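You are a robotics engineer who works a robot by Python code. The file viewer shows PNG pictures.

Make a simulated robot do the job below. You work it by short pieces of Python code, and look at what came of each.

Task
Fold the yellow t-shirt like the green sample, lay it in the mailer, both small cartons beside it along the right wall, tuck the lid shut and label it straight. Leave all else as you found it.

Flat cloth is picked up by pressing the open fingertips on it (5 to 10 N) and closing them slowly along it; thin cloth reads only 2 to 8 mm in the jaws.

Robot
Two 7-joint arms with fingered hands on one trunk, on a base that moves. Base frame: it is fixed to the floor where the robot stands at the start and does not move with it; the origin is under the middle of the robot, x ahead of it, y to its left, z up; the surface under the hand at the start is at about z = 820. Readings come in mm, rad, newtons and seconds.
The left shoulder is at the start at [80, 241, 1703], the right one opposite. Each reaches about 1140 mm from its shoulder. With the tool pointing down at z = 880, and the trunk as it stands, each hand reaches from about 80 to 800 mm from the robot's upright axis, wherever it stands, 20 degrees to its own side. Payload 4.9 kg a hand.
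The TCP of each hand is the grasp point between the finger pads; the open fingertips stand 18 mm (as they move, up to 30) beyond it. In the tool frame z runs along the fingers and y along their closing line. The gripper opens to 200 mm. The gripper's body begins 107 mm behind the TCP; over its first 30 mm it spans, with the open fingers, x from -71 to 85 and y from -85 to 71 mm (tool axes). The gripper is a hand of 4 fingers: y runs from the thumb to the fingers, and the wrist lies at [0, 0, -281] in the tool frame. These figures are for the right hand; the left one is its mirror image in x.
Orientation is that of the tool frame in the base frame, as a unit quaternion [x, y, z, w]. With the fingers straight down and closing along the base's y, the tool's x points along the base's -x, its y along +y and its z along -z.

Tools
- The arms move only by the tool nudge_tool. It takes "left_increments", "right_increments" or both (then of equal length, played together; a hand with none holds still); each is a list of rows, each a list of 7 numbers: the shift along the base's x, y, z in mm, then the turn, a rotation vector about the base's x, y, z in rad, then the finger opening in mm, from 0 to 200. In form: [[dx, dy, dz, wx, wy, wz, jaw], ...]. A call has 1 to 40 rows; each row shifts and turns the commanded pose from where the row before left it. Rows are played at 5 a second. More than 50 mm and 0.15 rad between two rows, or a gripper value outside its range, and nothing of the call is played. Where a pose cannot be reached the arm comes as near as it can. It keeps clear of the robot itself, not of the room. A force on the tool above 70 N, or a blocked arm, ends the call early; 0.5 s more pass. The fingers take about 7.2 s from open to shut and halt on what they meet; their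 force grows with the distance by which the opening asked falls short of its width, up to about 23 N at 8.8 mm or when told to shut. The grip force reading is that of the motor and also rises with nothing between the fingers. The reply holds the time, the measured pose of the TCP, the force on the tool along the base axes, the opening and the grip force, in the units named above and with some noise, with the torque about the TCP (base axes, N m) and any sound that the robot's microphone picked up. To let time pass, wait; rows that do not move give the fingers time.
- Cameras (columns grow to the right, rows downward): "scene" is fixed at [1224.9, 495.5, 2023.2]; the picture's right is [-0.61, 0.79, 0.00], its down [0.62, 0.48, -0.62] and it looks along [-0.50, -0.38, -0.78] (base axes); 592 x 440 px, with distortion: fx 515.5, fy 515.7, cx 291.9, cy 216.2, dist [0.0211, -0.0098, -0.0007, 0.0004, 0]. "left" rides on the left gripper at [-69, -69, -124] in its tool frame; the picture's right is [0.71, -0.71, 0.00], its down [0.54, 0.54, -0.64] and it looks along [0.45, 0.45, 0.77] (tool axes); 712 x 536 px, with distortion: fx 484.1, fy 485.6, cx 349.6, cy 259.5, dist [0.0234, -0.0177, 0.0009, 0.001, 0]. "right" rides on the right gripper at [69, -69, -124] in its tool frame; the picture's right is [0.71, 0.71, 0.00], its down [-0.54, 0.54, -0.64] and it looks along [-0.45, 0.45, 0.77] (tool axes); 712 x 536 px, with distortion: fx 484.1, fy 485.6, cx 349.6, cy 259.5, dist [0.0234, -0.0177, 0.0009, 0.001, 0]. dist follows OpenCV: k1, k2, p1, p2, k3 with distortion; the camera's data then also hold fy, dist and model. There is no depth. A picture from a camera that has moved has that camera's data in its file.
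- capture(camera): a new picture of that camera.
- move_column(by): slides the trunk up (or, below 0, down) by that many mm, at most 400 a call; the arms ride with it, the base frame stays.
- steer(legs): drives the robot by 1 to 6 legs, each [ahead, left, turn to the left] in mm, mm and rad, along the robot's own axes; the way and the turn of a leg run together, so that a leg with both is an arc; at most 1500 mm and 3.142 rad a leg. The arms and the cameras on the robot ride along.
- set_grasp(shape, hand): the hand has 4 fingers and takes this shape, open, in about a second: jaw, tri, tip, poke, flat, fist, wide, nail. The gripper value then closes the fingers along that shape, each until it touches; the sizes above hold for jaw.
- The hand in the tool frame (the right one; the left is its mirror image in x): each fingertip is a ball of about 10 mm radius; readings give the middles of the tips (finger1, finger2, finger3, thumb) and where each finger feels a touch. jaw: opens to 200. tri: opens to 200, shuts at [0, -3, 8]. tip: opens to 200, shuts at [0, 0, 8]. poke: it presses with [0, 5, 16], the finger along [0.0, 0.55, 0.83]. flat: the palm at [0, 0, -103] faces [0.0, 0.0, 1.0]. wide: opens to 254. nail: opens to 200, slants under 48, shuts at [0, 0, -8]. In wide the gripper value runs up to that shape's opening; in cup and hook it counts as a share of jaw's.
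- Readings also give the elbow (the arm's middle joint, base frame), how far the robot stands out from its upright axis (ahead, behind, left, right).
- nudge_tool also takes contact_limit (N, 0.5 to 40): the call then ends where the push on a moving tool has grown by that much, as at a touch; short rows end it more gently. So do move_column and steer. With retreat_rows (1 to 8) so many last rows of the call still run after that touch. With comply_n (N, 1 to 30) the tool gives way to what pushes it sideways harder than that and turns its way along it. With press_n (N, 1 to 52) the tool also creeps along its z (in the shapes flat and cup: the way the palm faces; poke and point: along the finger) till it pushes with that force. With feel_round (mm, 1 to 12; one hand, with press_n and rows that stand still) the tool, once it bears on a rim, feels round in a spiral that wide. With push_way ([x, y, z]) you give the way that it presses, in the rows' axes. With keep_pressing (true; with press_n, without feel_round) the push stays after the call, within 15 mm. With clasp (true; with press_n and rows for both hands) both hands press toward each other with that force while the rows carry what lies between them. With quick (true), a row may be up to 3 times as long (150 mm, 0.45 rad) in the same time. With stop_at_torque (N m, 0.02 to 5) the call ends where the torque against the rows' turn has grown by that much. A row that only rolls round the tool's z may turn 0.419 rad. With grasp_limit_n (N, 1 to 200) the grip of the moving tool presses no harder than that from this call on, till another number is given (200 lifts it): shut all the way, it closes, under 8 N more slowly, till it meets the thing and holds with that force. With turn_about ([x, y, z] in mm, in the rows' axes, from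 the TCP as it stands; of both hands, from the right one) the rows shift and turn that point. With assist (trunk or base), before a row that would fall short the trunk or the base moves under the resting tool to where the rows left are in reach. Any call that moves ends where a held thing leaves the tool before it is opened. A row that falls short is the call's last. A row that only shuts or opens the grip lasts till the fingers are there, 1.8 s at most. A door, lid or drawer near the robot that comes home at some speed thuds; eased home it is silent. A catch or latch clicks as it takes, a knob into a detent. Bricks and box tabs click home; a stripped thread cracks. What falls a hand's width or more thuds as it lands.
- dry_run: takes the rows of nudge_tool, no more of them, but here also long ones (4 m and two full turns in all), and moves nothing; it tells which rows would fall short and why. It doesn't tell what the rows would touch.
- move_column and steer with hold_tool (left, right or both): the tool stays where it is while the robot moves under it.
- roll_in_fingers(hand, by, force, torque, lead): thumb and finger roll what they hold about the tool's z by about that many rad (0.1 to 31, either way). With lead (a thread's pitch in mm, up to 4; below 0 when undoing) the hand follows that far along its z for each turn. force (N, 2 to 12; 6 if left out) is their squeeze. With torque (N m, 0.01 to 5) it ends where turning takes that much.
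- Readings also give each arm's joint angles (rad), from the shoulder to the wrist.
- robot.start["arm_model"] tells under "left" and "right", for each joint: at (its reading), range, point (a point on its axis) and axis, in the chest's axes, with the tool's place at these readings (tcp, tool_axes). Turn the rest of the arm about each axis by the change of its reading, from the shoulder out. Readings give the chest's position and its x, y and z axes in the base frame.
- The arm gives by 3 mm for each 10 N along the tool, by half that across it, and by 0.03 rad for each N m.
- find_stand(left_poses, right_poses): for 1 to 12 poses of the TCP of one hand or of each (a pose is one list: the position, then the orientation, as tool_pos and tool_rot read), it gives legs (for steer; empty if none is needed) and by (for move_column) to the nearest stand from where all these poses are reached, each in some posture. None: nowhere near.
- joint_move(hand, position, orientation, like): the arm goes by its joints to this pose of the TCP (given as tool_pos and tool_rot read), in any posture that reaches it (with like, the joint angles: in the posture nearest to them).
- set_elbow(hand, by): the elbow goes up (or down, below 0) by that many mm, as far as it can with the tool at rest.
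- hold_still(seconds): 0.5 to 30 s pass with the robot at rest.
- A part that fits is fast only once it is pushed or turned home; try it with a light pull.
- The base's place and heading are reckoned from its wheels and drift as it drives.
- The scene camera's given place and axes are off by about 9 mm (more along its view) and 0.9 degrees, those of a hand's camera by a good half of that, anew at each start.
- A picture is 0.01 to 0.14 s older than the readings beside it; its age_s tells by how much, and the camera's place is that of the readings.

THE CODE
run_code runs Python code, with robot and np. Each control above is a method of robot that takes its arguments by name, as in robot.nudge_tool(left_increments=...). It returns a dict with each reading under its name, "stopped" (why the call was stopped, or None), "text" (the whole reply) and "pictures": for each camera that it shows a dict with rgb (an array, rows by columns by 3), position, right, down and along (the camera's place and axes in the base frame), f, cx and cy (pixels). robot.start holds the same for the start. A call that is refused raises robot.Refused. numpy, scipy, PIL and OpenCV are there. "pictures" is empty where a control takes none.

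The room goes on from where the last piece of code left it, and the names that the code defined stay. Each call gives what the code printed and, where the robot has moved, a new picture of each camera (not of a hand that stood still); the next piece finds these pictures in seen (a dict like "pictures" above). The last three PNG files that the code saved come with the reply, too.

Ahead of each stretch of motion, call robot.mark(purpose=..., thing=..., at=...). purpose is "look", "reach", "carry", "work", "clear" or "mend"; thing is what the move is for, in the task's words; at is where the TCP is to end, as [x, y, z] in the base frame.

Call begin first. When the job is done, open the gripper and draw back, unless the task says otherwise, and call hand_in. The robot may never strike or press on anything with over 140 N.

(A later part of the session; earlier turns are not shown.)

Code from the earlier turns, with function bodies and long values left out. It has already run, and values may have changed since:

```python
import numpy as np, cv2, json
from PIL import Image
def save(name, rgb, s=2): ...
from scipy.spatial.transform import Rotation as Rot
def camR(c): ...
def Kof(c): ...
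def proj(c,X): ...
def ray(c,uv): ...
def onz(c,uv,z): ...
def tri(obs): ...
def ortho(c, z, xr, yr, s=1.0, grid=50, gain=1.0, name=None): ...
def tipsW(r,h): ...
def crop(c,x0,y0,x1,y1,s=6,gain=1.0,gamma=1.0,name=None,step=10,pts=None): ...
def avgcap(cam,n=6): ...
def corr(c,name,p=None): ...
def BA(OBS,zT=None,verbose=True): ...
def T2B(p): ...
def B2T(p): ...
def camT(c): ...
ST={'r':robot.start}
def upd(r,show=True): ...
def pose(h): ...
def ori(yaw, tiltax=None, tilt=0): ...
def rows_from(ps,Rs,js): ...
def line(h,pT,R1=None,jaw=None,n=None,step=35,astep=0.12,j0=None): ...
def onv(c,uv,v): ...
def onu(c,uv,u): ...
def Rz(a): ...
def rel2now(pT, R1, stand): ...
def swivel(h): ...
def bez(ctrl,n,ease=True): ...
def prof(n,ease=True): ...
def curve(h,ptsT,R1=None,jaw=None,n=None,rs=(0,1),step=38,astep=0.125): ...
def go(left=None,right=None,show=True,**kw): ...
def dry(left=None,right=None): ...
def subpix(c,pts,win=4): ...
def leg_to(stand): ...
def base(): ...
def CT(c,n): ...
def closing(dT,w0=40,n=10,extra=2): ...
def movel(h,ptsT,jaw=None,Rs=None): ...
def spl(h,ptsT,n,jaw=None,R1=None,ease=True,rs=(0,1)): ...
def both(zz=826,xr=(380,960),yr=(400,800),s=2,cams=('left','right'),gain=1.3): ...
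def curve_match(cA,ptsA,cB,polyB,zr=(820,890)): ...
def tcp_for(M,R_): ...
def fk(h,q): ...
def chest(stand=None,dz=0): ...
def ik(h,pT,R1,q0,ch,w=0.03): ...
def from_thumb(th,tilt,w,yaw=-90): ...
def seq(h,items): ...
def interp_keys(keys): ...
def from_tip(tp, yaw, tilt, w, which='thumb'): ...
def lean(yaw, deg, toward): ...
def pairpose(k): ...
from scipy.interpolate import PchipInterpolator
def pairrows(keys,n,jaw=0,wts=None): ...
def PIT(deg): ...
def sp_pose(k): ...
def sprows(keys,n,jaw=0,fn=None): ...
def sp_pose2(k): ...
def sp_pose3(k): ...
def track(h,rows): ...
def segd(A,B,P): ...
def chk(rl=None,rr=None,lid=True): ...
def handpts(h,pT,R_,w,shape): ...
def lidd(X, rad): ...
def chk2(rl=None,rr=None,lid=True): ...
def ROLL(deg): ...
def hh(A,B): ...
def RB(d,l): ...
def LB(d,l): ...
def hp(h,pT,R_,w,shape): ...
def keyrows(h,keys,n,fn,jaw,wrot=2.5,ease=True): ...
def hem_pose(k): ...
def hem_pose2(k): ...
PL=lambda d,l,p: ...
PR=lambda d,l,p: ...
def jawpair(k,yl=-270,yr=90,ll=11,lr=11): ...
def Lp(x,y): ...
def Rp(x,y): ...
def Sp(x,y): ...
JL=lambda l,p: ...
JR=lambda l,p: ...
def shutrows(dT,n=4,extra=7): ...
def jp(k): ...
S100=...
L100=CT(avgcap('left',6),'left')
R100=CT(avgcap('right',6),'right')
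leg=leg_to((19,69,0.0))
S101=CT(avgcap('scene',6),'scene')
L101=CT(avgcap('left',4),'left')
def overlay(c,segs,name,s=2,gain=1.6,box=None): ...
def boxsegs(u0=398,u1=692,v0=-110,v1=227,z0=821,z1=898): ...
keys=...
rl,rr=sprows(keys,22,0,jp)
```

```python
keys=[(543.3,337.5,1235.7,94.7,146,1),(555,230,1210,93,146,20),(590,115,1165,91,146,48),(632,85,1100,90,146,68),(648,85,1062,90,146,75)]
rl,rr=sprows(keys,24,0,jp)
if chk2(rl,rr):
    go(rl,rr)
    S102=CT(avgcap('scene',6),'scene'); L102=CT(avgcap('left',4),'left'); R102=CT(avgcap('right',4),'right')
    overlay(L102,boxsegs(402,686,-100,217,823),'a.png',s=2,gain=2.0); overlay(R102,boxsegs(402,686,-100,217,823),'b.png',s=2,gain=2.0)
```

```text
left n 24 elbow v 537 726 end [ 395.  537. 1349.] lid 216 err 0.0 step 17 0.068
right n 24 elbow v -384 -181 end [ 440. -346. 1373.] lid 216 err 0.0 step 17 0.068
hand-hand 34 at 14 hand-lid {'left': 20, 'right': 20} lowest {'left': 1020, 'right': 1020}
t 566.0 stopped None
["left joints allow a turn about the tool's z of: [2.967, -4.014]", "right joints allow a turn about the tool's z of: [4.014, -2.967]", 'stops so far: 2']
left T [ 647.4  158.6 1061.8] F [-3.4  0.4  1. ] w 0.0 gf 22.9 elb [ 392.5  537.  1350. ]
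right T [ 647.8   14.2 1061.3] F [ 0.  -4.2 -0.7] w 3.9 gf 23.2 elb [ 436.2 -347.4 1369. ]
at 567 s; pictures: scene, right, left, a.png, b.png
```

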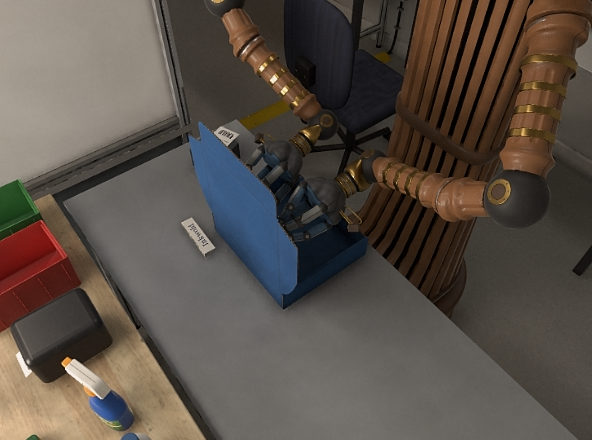

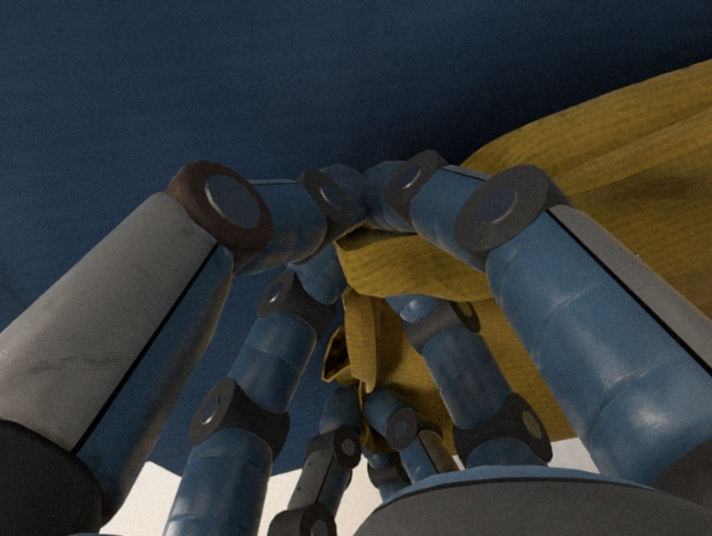

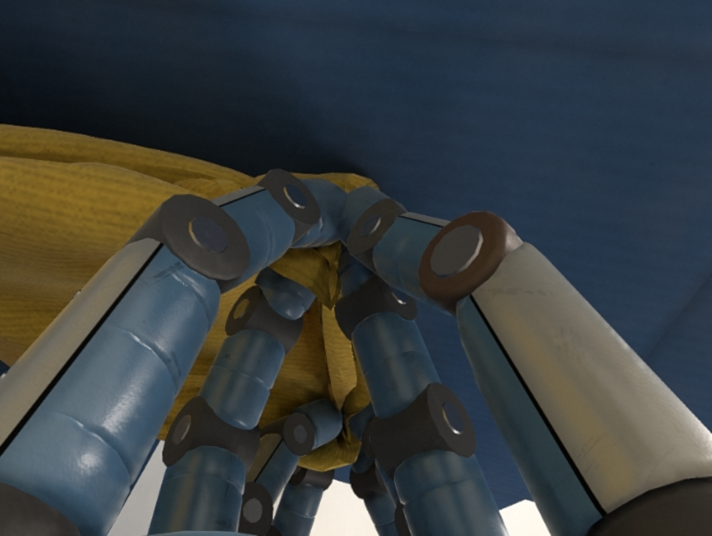

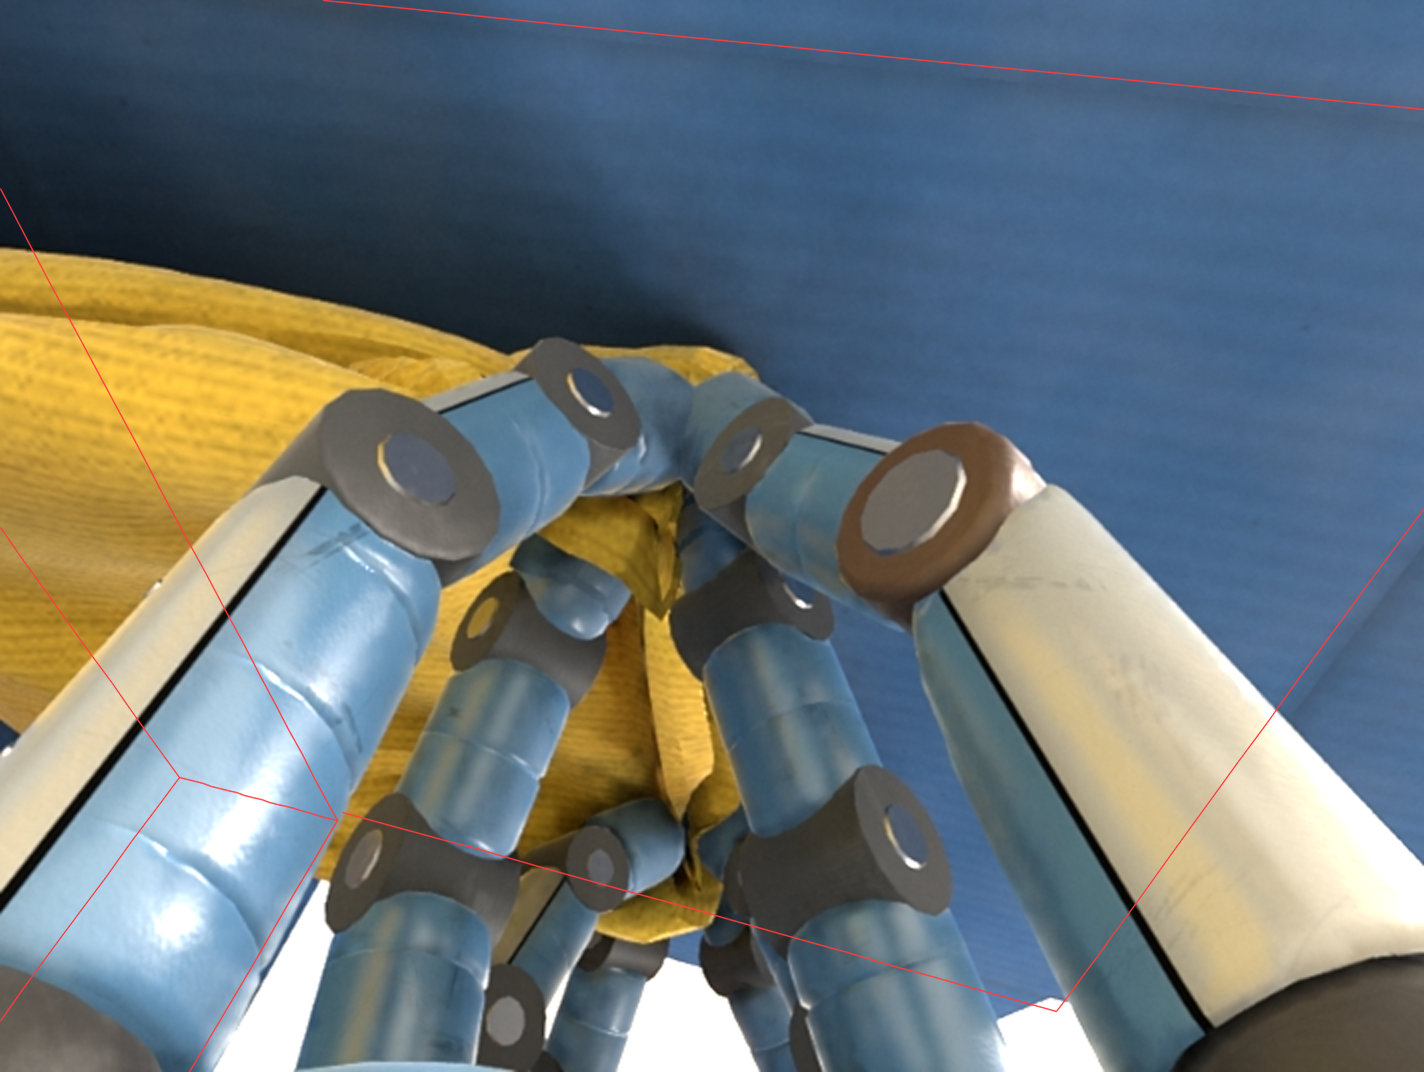

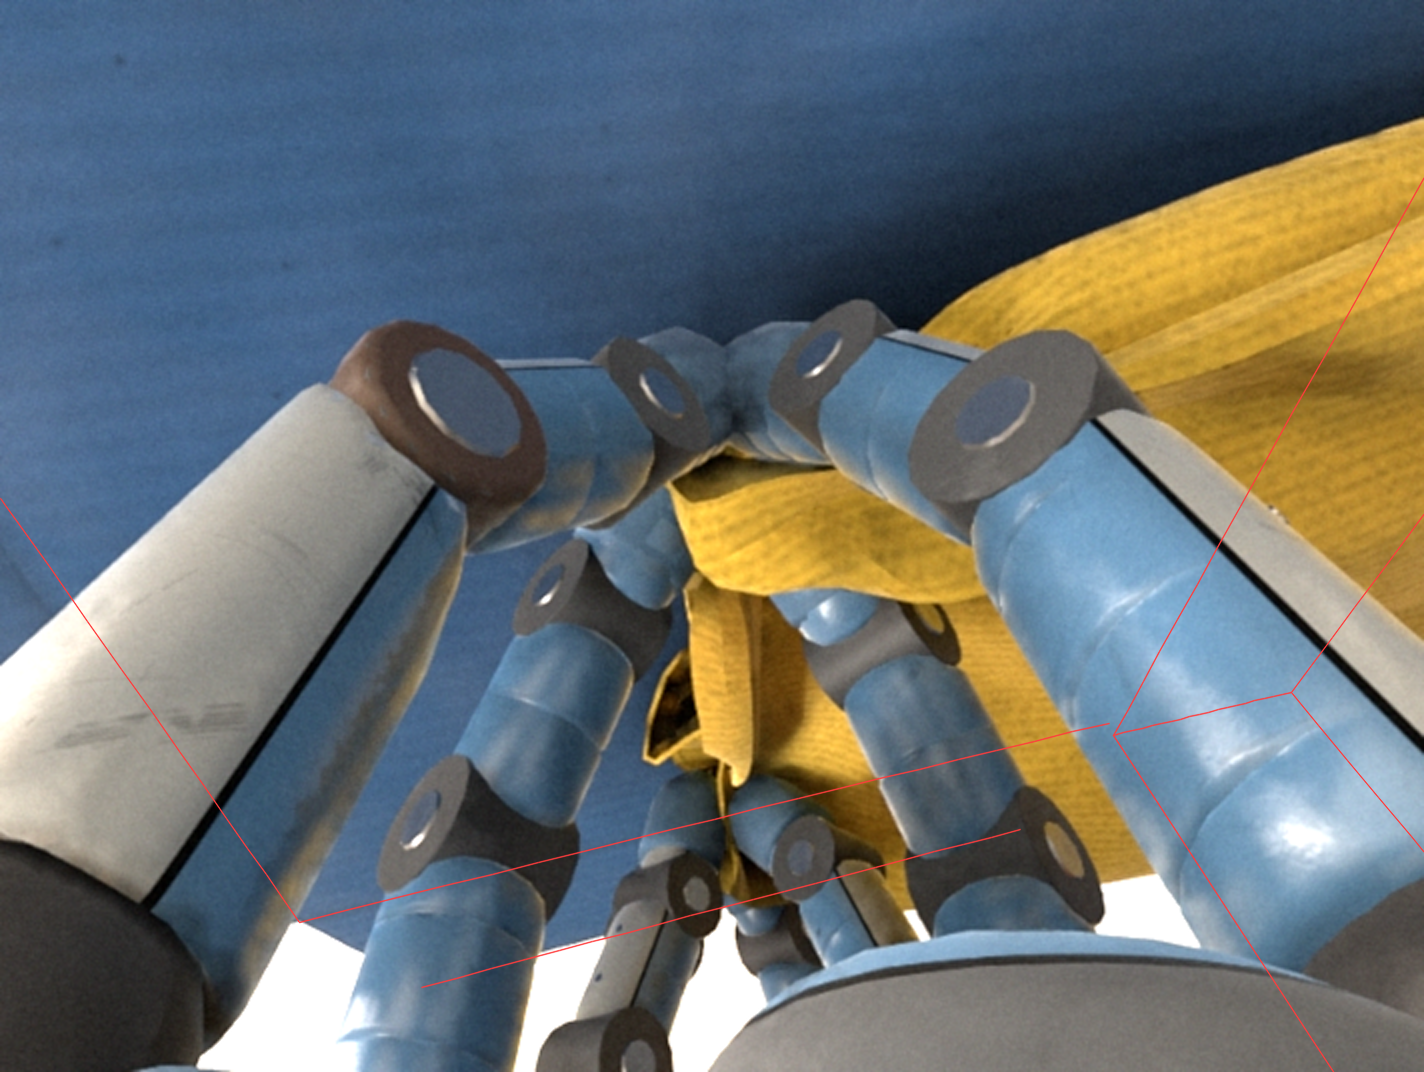

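```python
WALLS=[((398,402),(-110,227)),((686,692),(-110,227)),((398,692),(-110,-100)),((398,692),(217,227))]
def walld(X,rad):
    d=np.full(len(X),1e9)
    for (u0,u1),(v0,v1) in WALLS:
        du=np.maximum(0,np.maximum(u0-X[:,0],X[:,0]-u1)); dv=np.maximum(0,np.maximum(v0-X[:,1],X[:,1]-v1)); dz=np.maximum(0,X[:,2]-898)
        d=np.minimum(d,np.sqrt(du**2+dv**2+dz**2))
    return (d-rad).min()
def wallchk(h,rows):
    p,R_=pose(h); out=[]
    for x in rows:
        p=p+np.array(x[:3]); R_=Rot.from_rotvec(x[3:6])*R_
        out.append(round(walld(*handpts(h,B2T(p),R_,x[6],ST['r'][h+'_shape']))))
    print(h,'wall gap',min(out),'at',int(np.argmin(out)),'end',out[-1]); return min(out)
print(onv(L102,[(0,125),(150,147),(0,160)],180), onv(R102,[(711,58),(600,88),(711,110)],-12))
keys=[(647.6,86.4,1061.5,90,144.5,75),(648,86,1033,90,146,75),(625,85,1010,90,146,72),(580,85,980,90,146,62),(535,85,946,90,146,50),(497,85,917,90,146,41)]
rl,rr=sprows(keys,24,0,jp)
if chk2(rl,rr) and min(wallchk('left',rl),wallchk('right',rr))>4:
    go(rl,rr)
    S103=CT(avgcap('scene',6),'scene'); L103=CT(avgcap('left',4),'left'); R103=CT(avgcap('right',4),'right')
    crop(S103,240,150,400,310,s=6,gain=1.8,name='c.png',step=20)
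    overlay(L103,boxsegs(402,686,-100,217,823),'a.png',s=2,gain=2.0); overlay(R103,boxsegs(402,686,-100,217,823),'b.png',s=2,gain=2.0)
```

```text
[[654.4 180.  932.2]
 [656.1 180.  991.2]
 [636.1 180.  949. ]] [[681.5 -12.  912.6]
 [670.6 -12.  968.5]
 [647.9 -12.  943.1]]
left n 24 elbow v 526 566 end [ 281.  565. 1278.] lid 217 err 4.7 step 12 0.034
right n 24 elbow v -382 -337 end [ 362. -382. 1310.] lid 217 err 0.0 step 12 0.034
hand-hand 33 at 0 hand-lid {'left': 20, 'right': 20} lowest {'left': 893, 'right': 893}
left wall gap 13 at 23 end 13
right wall gap 31 at 23 end 31
t 571.7 stopped None
["left joints allow a turn about the tool's z of: [2.618, -3.84]", "right joints allow a turn about the tool's z of: [3.84, -2.793]", 'stops so far: 2']
left T [497.  158.6 917.1] F [-1.5  0.8  0.7] w 0.0 gf 22.6 elb [ 362.7  545.1 1325. ]
right T [496.9  11.8 916.9] F [ 0.7 -1.4 -2.1] w 3.9 gf 23.3 elb [ 405.2 -359.2 1338. ]
at 572 s; pictures: scene, right, left, c.png, a.png, b.png
```

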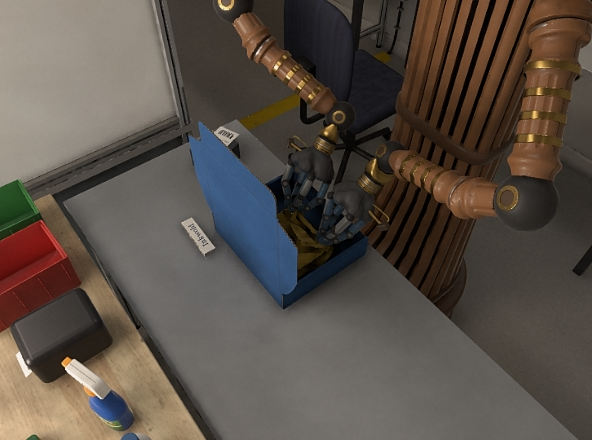

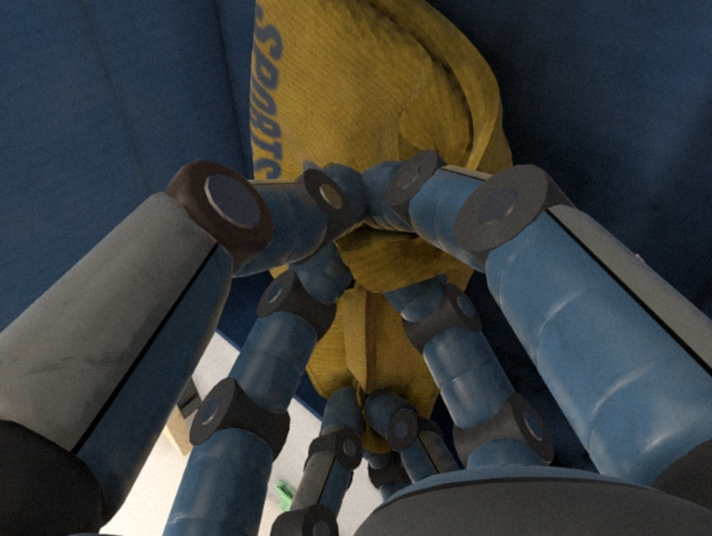

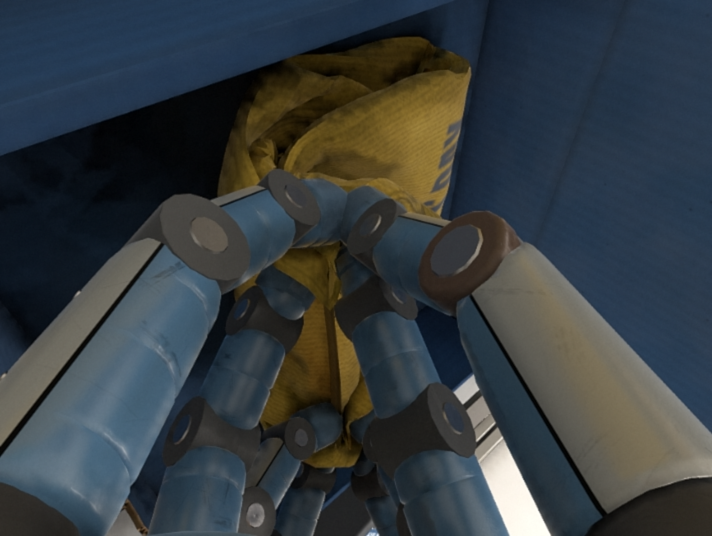

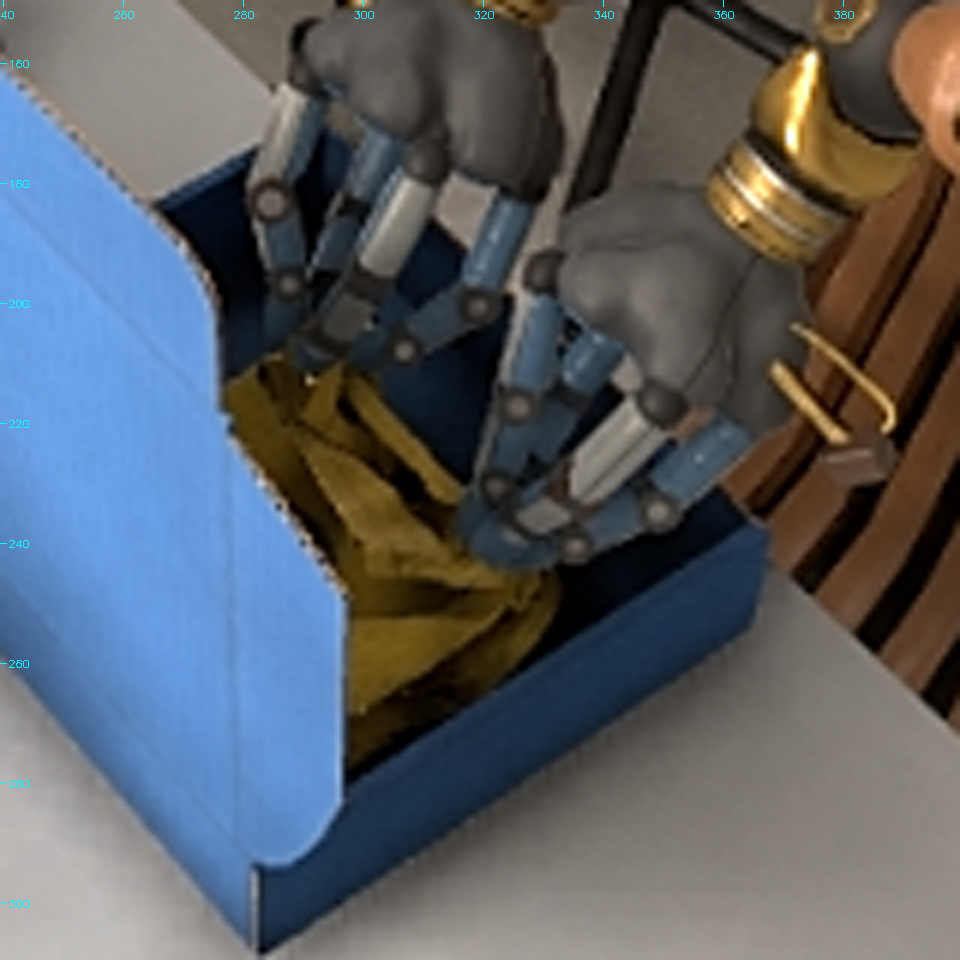

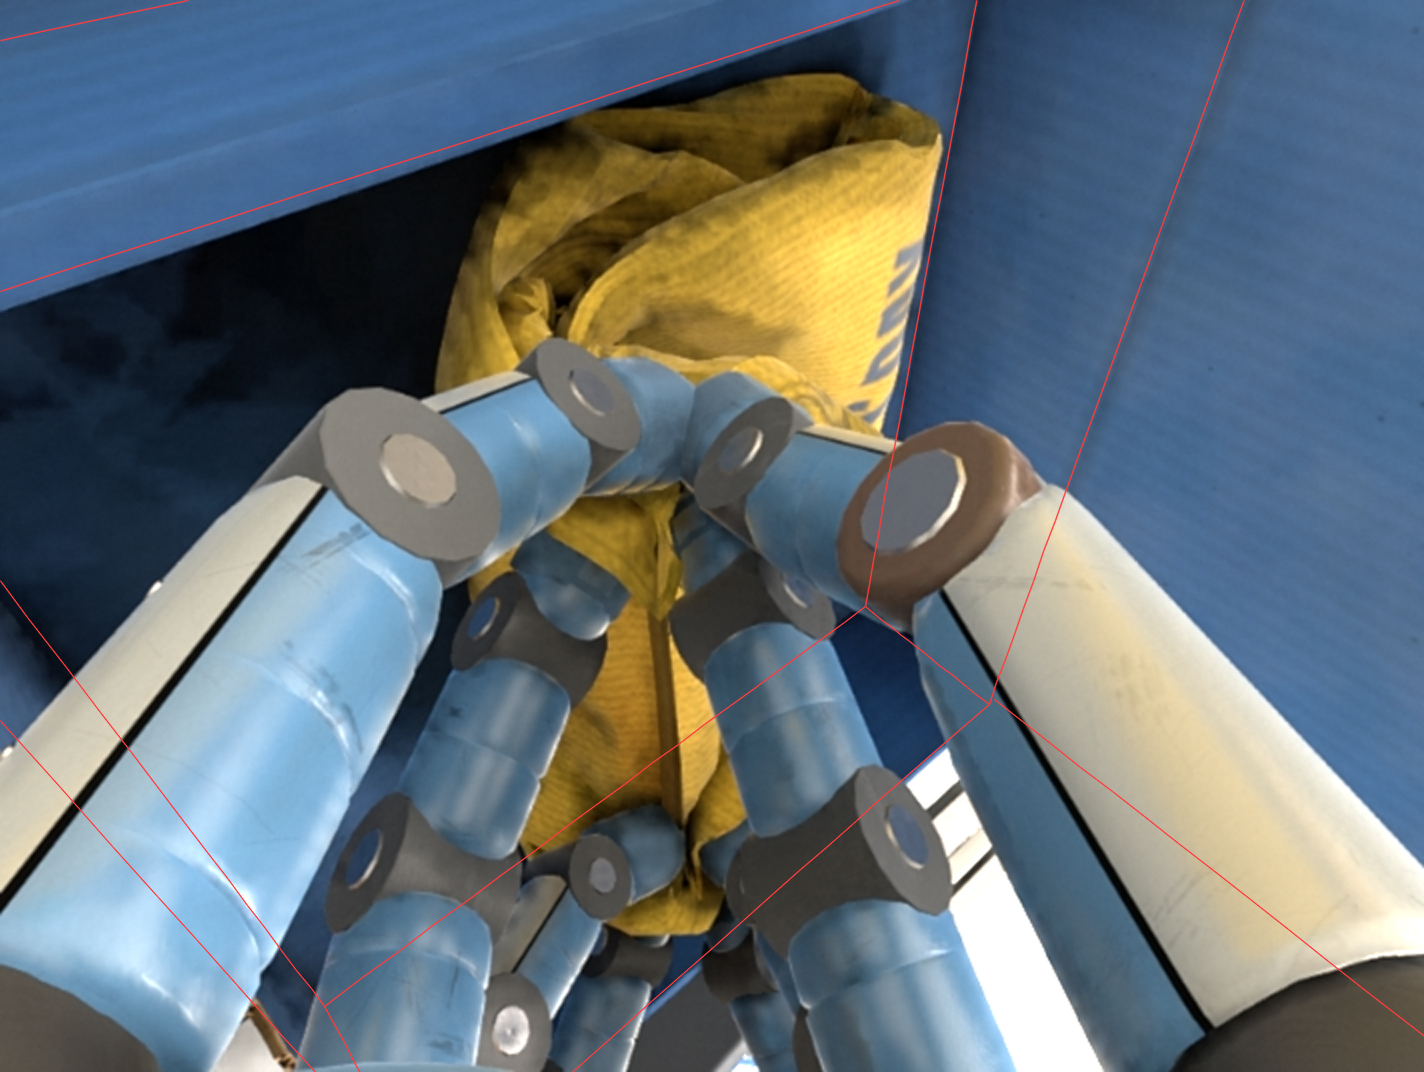

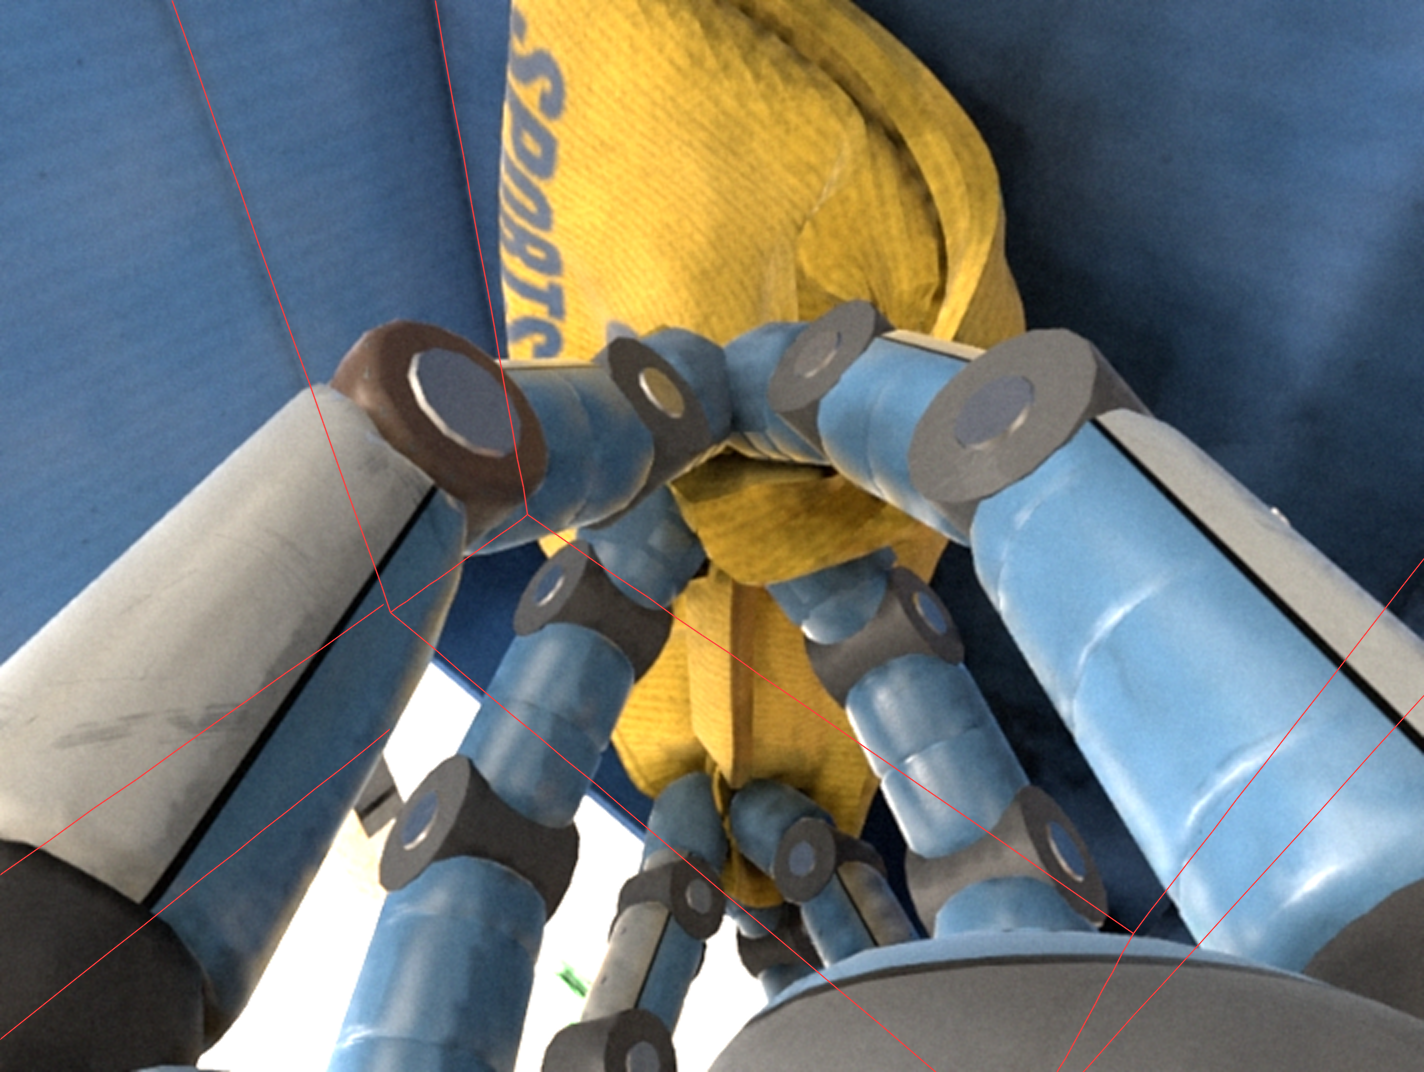

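```python
a=ortho(L103,850,(440,700),(-40,220),s=3,grid=20,gain=2.2); b=ortho(R103,850,(440,700),(-60,200),s=3,grid=20,gain=2.2)
Image.fromarray(np.hstack([a,b])).save('o.png')
for z in (835,850,865): print(z,onz(L103,[(470,68),(425,38),(452,150)],z).tolist(),onz(R103,[(257,2),(252,175),(268,150)],z).tolist())
for pit in (40,30,20,10):
    for z in (910,900,890,880):
        out=[]
        for u_ in (480,470,460,450,440):
            P=jp((u_,82,z,90,146,pit))
            out.append(round(min(walld(*handpts(h,p,R_,30,'jaw')) for h,(p,R_) in zip(('left','right'),P))))
        print(pit,z,out)
```

```text
835 [[663.5, 144.4, 835.0], [620.3, 172.2, 835.0], [659.6, 90.0, 835.0]] [[634.6, -8.9, 835.0], [664.8, 111.4, 835.0], [642.5, 81.5, 835.0]]
850 [[642.4, 155.3, 850.0], [603.0, 180.7, 850.0], [638.9, 105.6, 850.0]] [[616.1, -16.2, 850.0], [643.6, 93.6, 850.0], [623.3, 66.2, 850.0]]
865 [[621.4, 166.1, 865.0], [585.8, 189.1, 865.0], [618.2, 121.3, 865.0]] [[597.6, -23.5, 865.0], [622.5, 75.7, 865.0], [604.1, 51.0, 865.0]]
40 910 [6, 3, 0, -4, -6]
40 900 [2, -3, -10, -9, -12]
40 890 [0, -7, -12, -10, -12]
40 880 [-6, -12, -12, -10, -12]
30 910 [14, 13, 8, 2, -1]
30 900 [6, 4, 0, -6, -9]
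30 890 [2, -2, -10, -9, -11]
30 880 [2, -5, -12, -9, -11]
20 910 [19, 19, 14, 9, 1]
20 900 [14, 14, 7, 0, -2]
20 890 [6, 6, 1, -6, -12]
20 880 [2, 1, -8, -8, -12]
10 910 [24, 24, 20, 12, 5]
10 900 [17, 17, 13, 7, -2]
10 890 [13, 13, 8, -1, -4]
10 880 [6, 6, 2, -4, -12]
at 572 s; pictures: o.png
```

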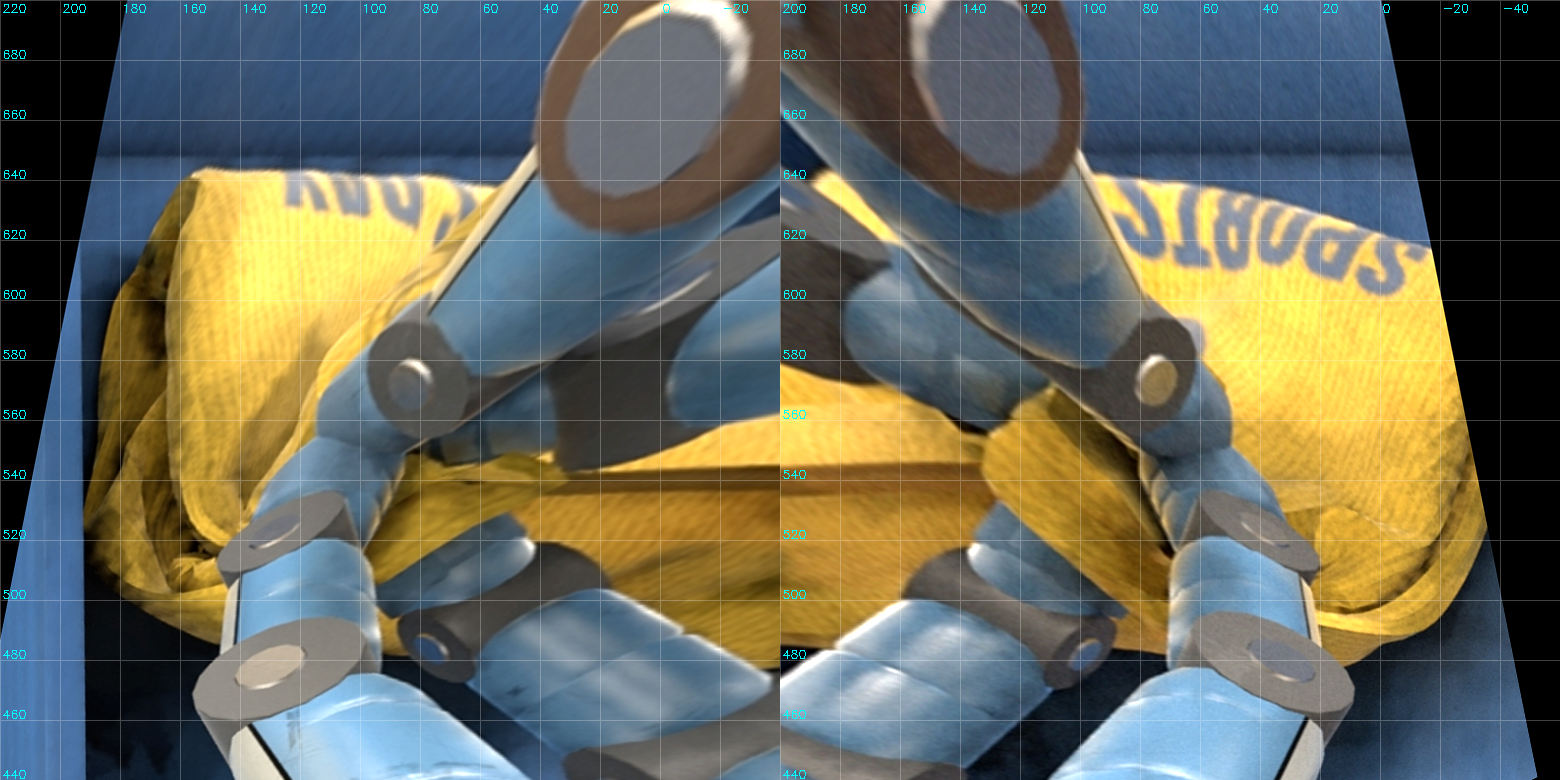

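```python
keys=[(497,85.2,917,90,146.5,41),(560,85,985,90,146,58),(630,85,1052,90,146,78),(655,85,1062,90,146,87),(658,85,1040,90,146,88),(657,85,1012,90,146,88),(647,85,985,90,146,85),(622,85,962,90,146,75),(580,85,945,90,146,62),(535,85,928,90,146,48)]
rl,rr=sprows(keys,36,0,jp)
ok=chk2(rl,rr) and min(wallchk('left',rl),wallchk('right',rr))>4
print(ok)
if ok:
    robot.mark(purpose='mend',thing='folded yellow t-shirt (set its fold deeper in the mailer)',at=list(map(float,T2B((535,85,928)))))
    go(rl,rr)
    S104=CT(avgcap('scene',6),'scene'); L104=CT(avgcap('left',4),'left'); R104=CT(avgcap('right',4),'right')
    a=ortho(L104,850,(440,700),(-40,220),s=3,grid=20,gain=2.2); b=ortho(R104,850,(440,700),(-60,200),s=3,grid=20,gain=2.2)
    Image.fromarray(np.hstack([a,b])).save('o.png')
```

```text
left n 36 elbow v 511 568 end [ 288.  561. 1280.] lid 213 err 4.3 step 19 0.067
right n 36 elbow v -381 -320 end [ 371. -374. 1314.] lid 214 err 0.1 step 19 0.067
hand-hand 34 at 26 hand-lid {'left': 11, 'right': 11} lowest {'left': 897, 'right': 897}
left wall gap 16 at 0 end 16
right wall gap 36 at 0 end 59
True
t 579.8 stopped None
["left joints allow a turn about the tool's z of: [2.793, -3.84]", "right joints allow a turn about the tool's z of: [4.014, -2.793]", 'stops so far: 2']
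left T [534.1 158.3 927.7] F [-1.  -0.6  1.4] w 0.0 gf 22.7 elb [ 368.5  538.3 1326. ]
right T [534.9  12.  928.4] F [ 0.4 -0.  -1.3] w 3.9 gf 23.7 elb [ 375.3 -371.7 1317. ]
at 580 s; pictures: scene, right, left, o.png
```

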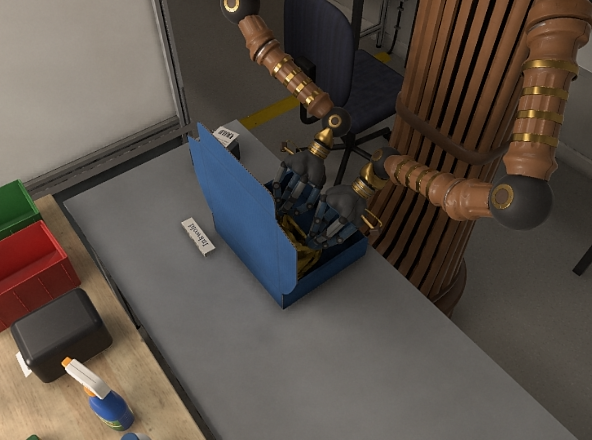

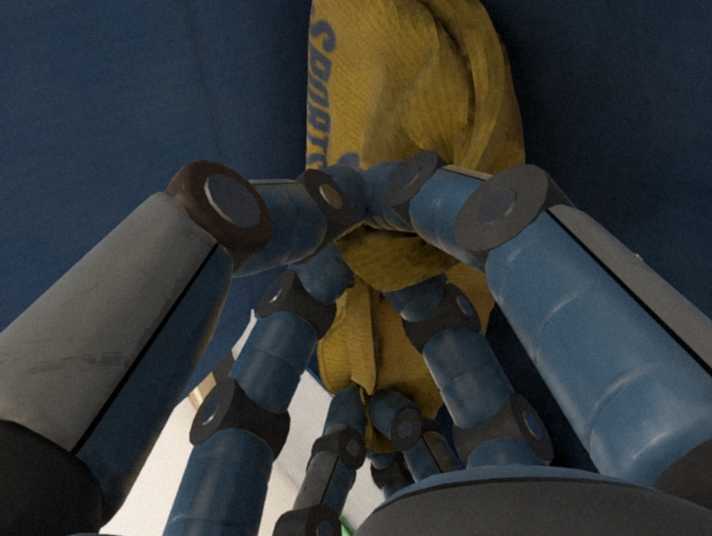

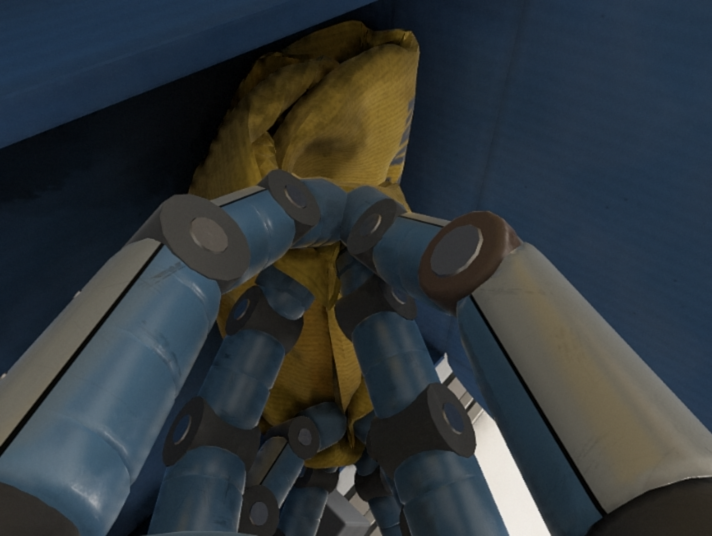

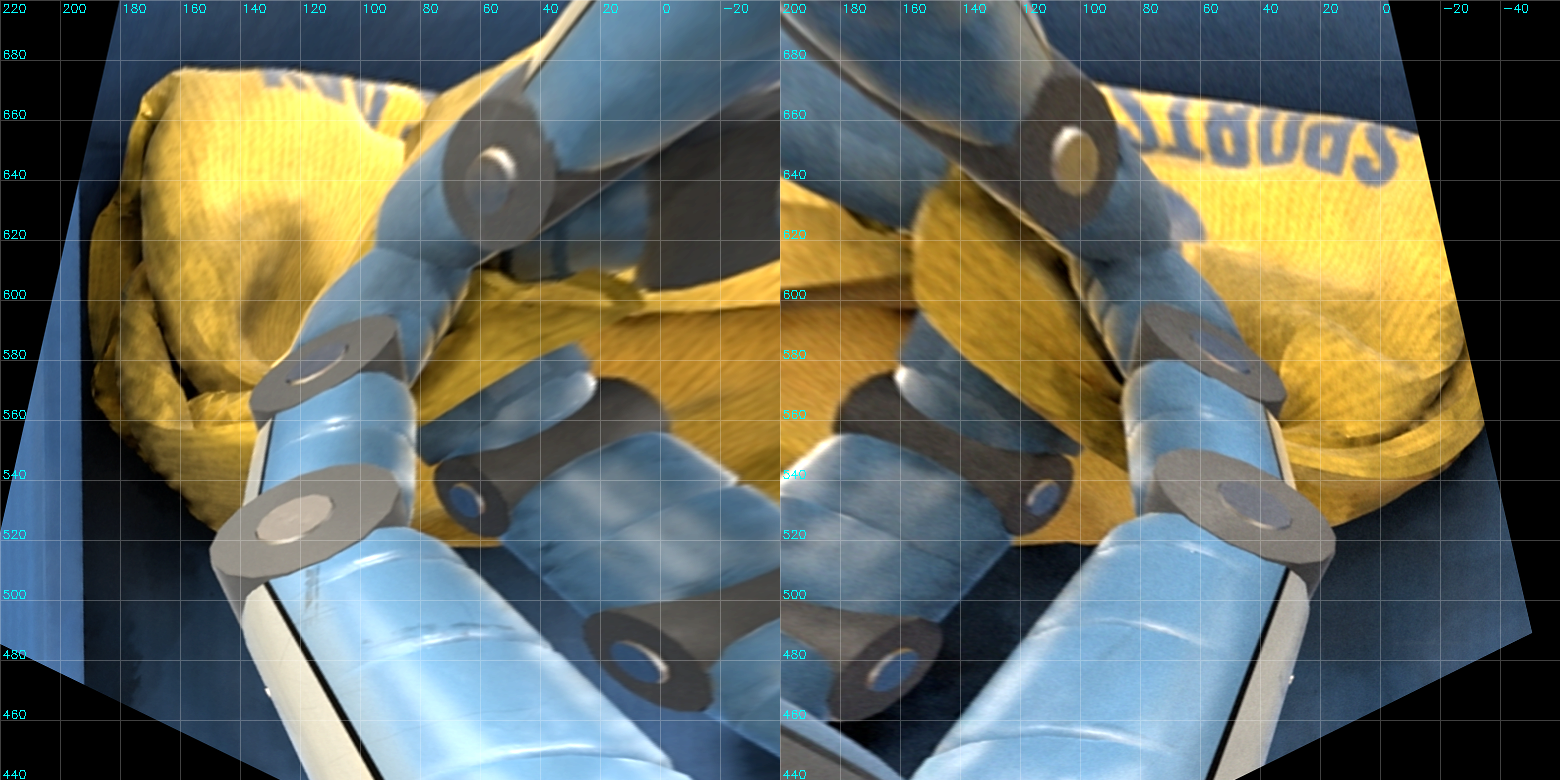

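```python
keys=[(534.5,85.2,928,90,146.3,48),(500,84,912,90,148,36),(474,83,900,90,150,22),(469,83,896,90,150,17)]
rl,rr=sprows(keys,10,0,jp)
k2=[(469,83,896,90,150,17),(466,83,897,90,150,15),(458,83,903,90,150,11),(450,83,915,90,150,8)]
K=PchipInterpolator([0,4,7,10],np.array(k2,float))(np.arange(11)); P=[jp(k) for k in K]; js=[0,8,14,20,26,32,38,42,42,42,42]
rl+=rows_from([T2B(p[0][0]) for p in P],[p[0][1] for p in P],js); rr+=rows_from([T2B(p[1][0]) for p in P],[p[1][1] for p in P],js)
ok=chk2(rl,rr) and min(wallchk('left',rl),wallchk('right',rr))>4
if ok:
    robot.mark(purpose='carry',thing='folded yellow t-shirt',at=list(map(float,T2B((469,83,896)))))
    go(rl,rr)
    S105=CT(avgcap('scene',6),'scene'); L105=CT(avgcap('left',4),'left'); R105=CT(avgcap('right',4),'right')
    crop(S105,240,150,400,310,s=6,gain=1.8,name='c.png',step=20)
    a=ortho(L105,850,(390,700),(-40,220),s=3,grid=20,gain=2.2); b=ortho(R105,850,(390,700),(-60,200),s=3,grid=20,gain=2.2)
    Image.fromarray(np.hstack([a,b])).save('o.png')
```

```text
left n 20 elbow v 557 565 end [ 367.  565. 1346.] lid 268 err 0.1 step 10 0.074
right n 20 elbow v -386 -372 end [ 419. -386. 1379.] lid 268 err 0.0 step 10 0.074
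hand-hand 35 at 0 hand-lid {'left': 137, 'right': 137} lowest {'left': 871, 'right': 871}
left wall gap 11 at 15 end 13
right wall gap 11 at 15 end 13
t 585.0 stopped None
["left joints allow a turn about the tool's z of: [2.793, -4.538]", "right joints allow a turn about the tool's z of: [4.538, -2.793]", 'stops so far: 2']
left T [450.3 158.3 914.2] F [-0.8  0.3  0.4] w 41.3 gf 0.0 elb [ 416.9  547.2 1393. ]
right T [449.9   7.4 914.6] F [-2.  -0.3 -2.8] w 42.1 gf 0.0 elb [ 417.5 -388.1 1378. ]
at 585 s; pictures: scene, right, left, c.png, o.png
```

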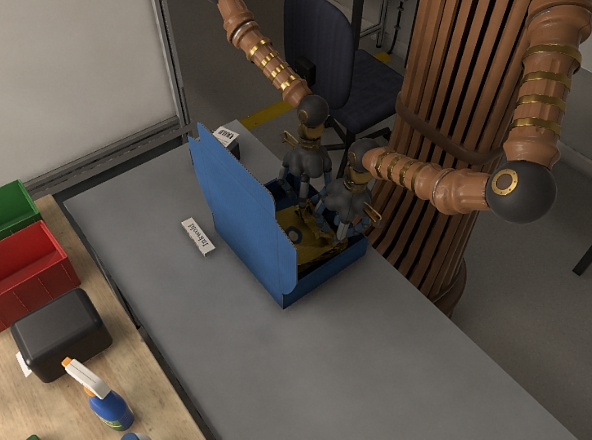

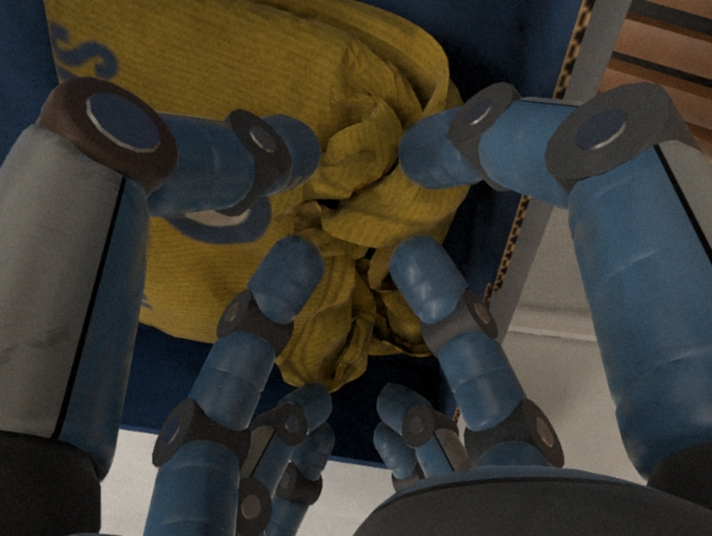

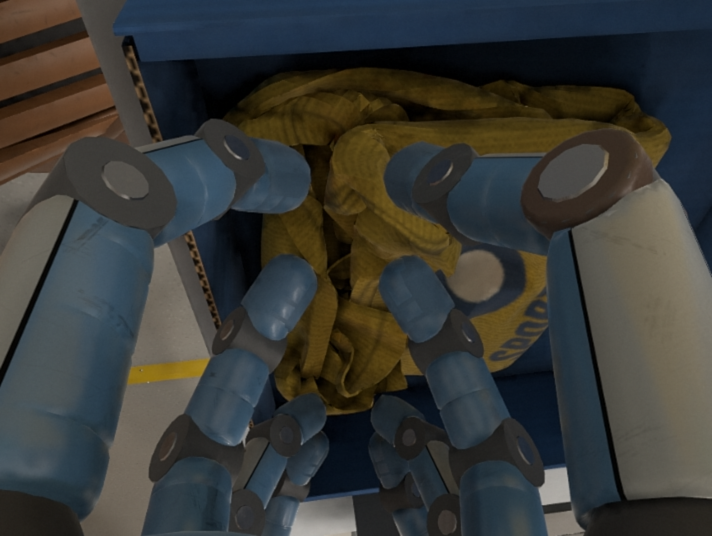

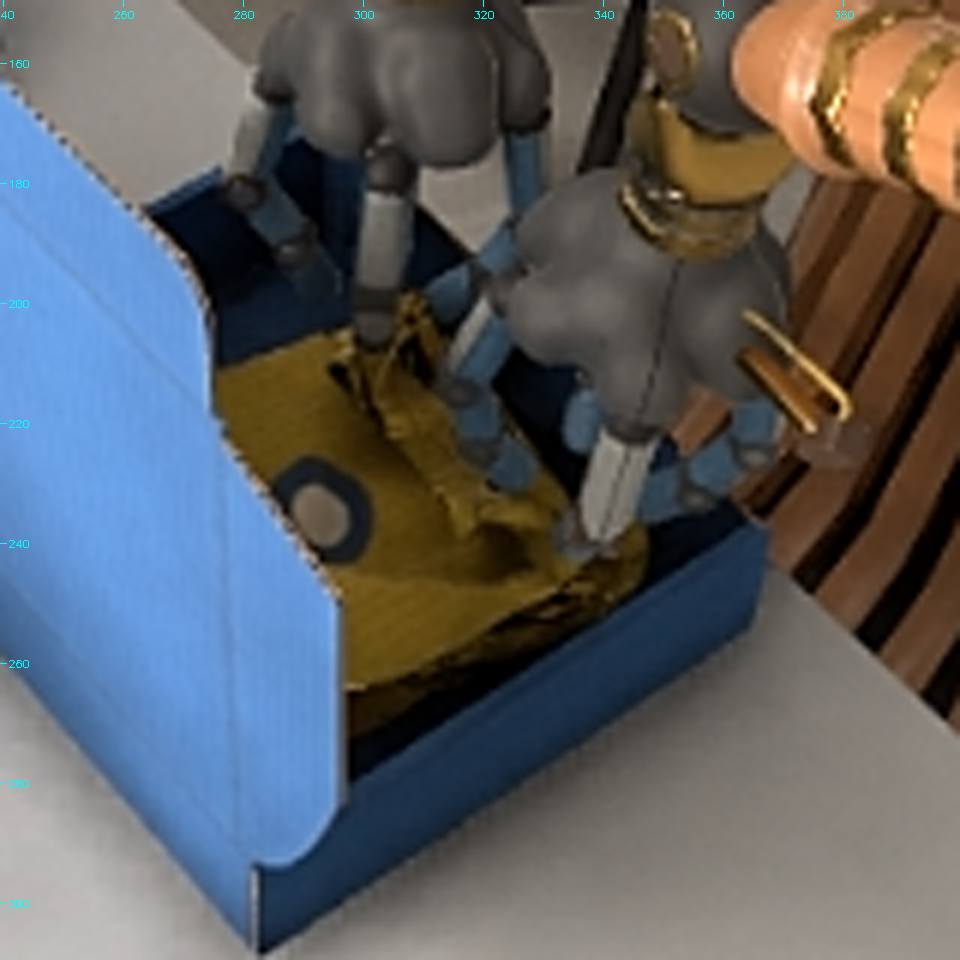

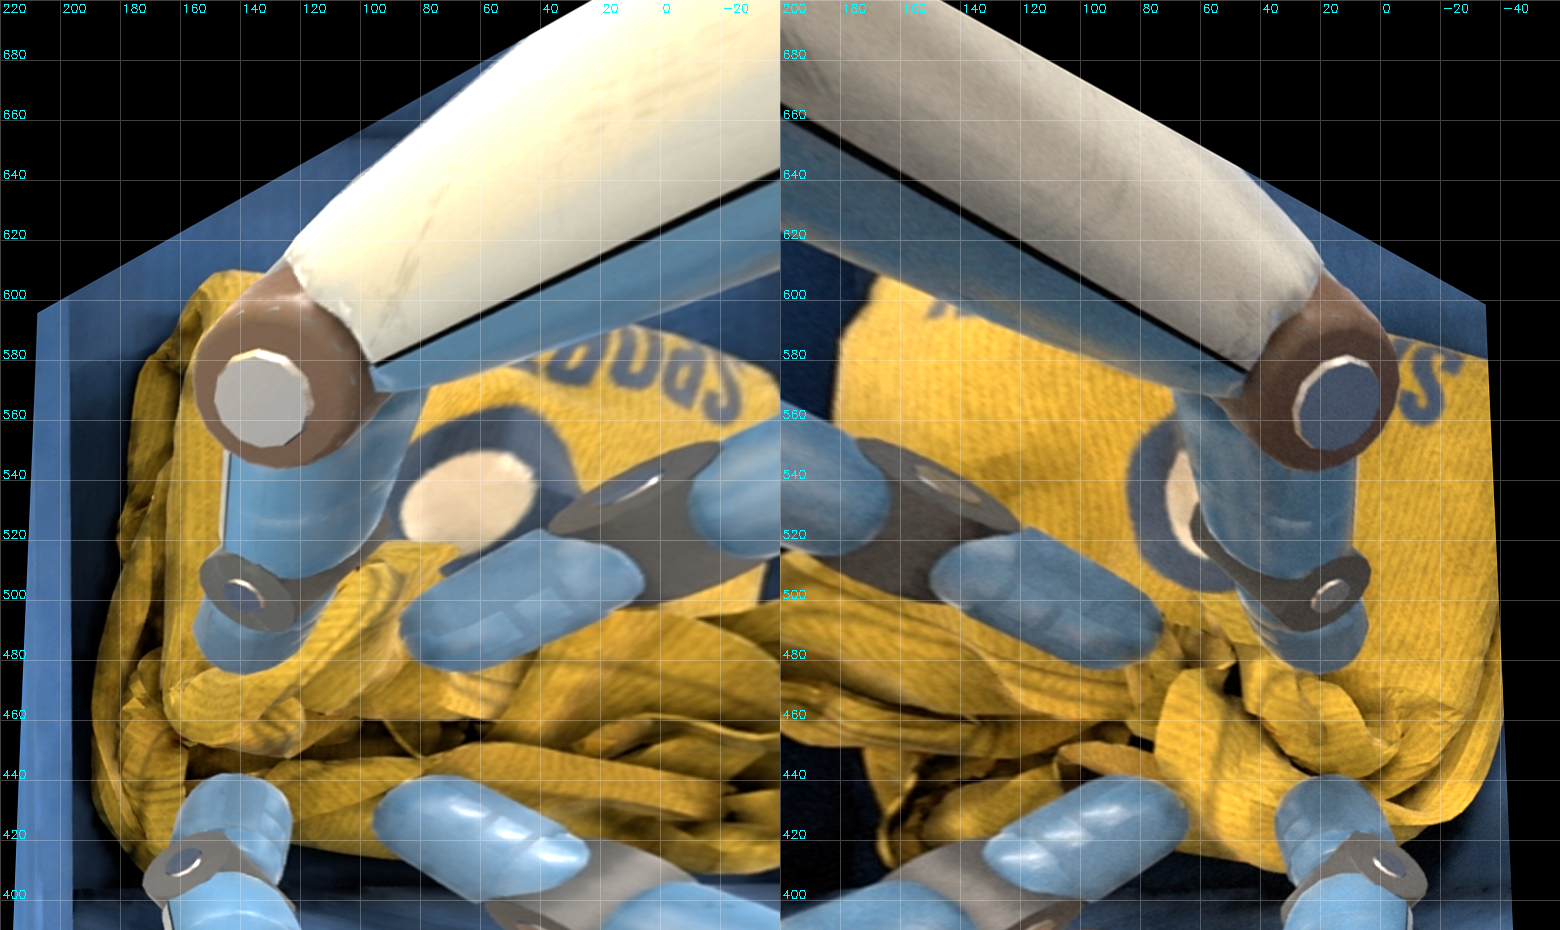

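```python
L105=CT(avgcap('left',10),'left'); R105=CT(avgcap('right',10),'right')
crop(L105,200,50,680,440,s=2.8,gain=2.4,name='a.png',step=40); crop(R105,40,0,520,400,s=2.8,gain=2.4,name='b.png',step=40);
```

```text
at 585 s; pictures: a.png, b.png
```

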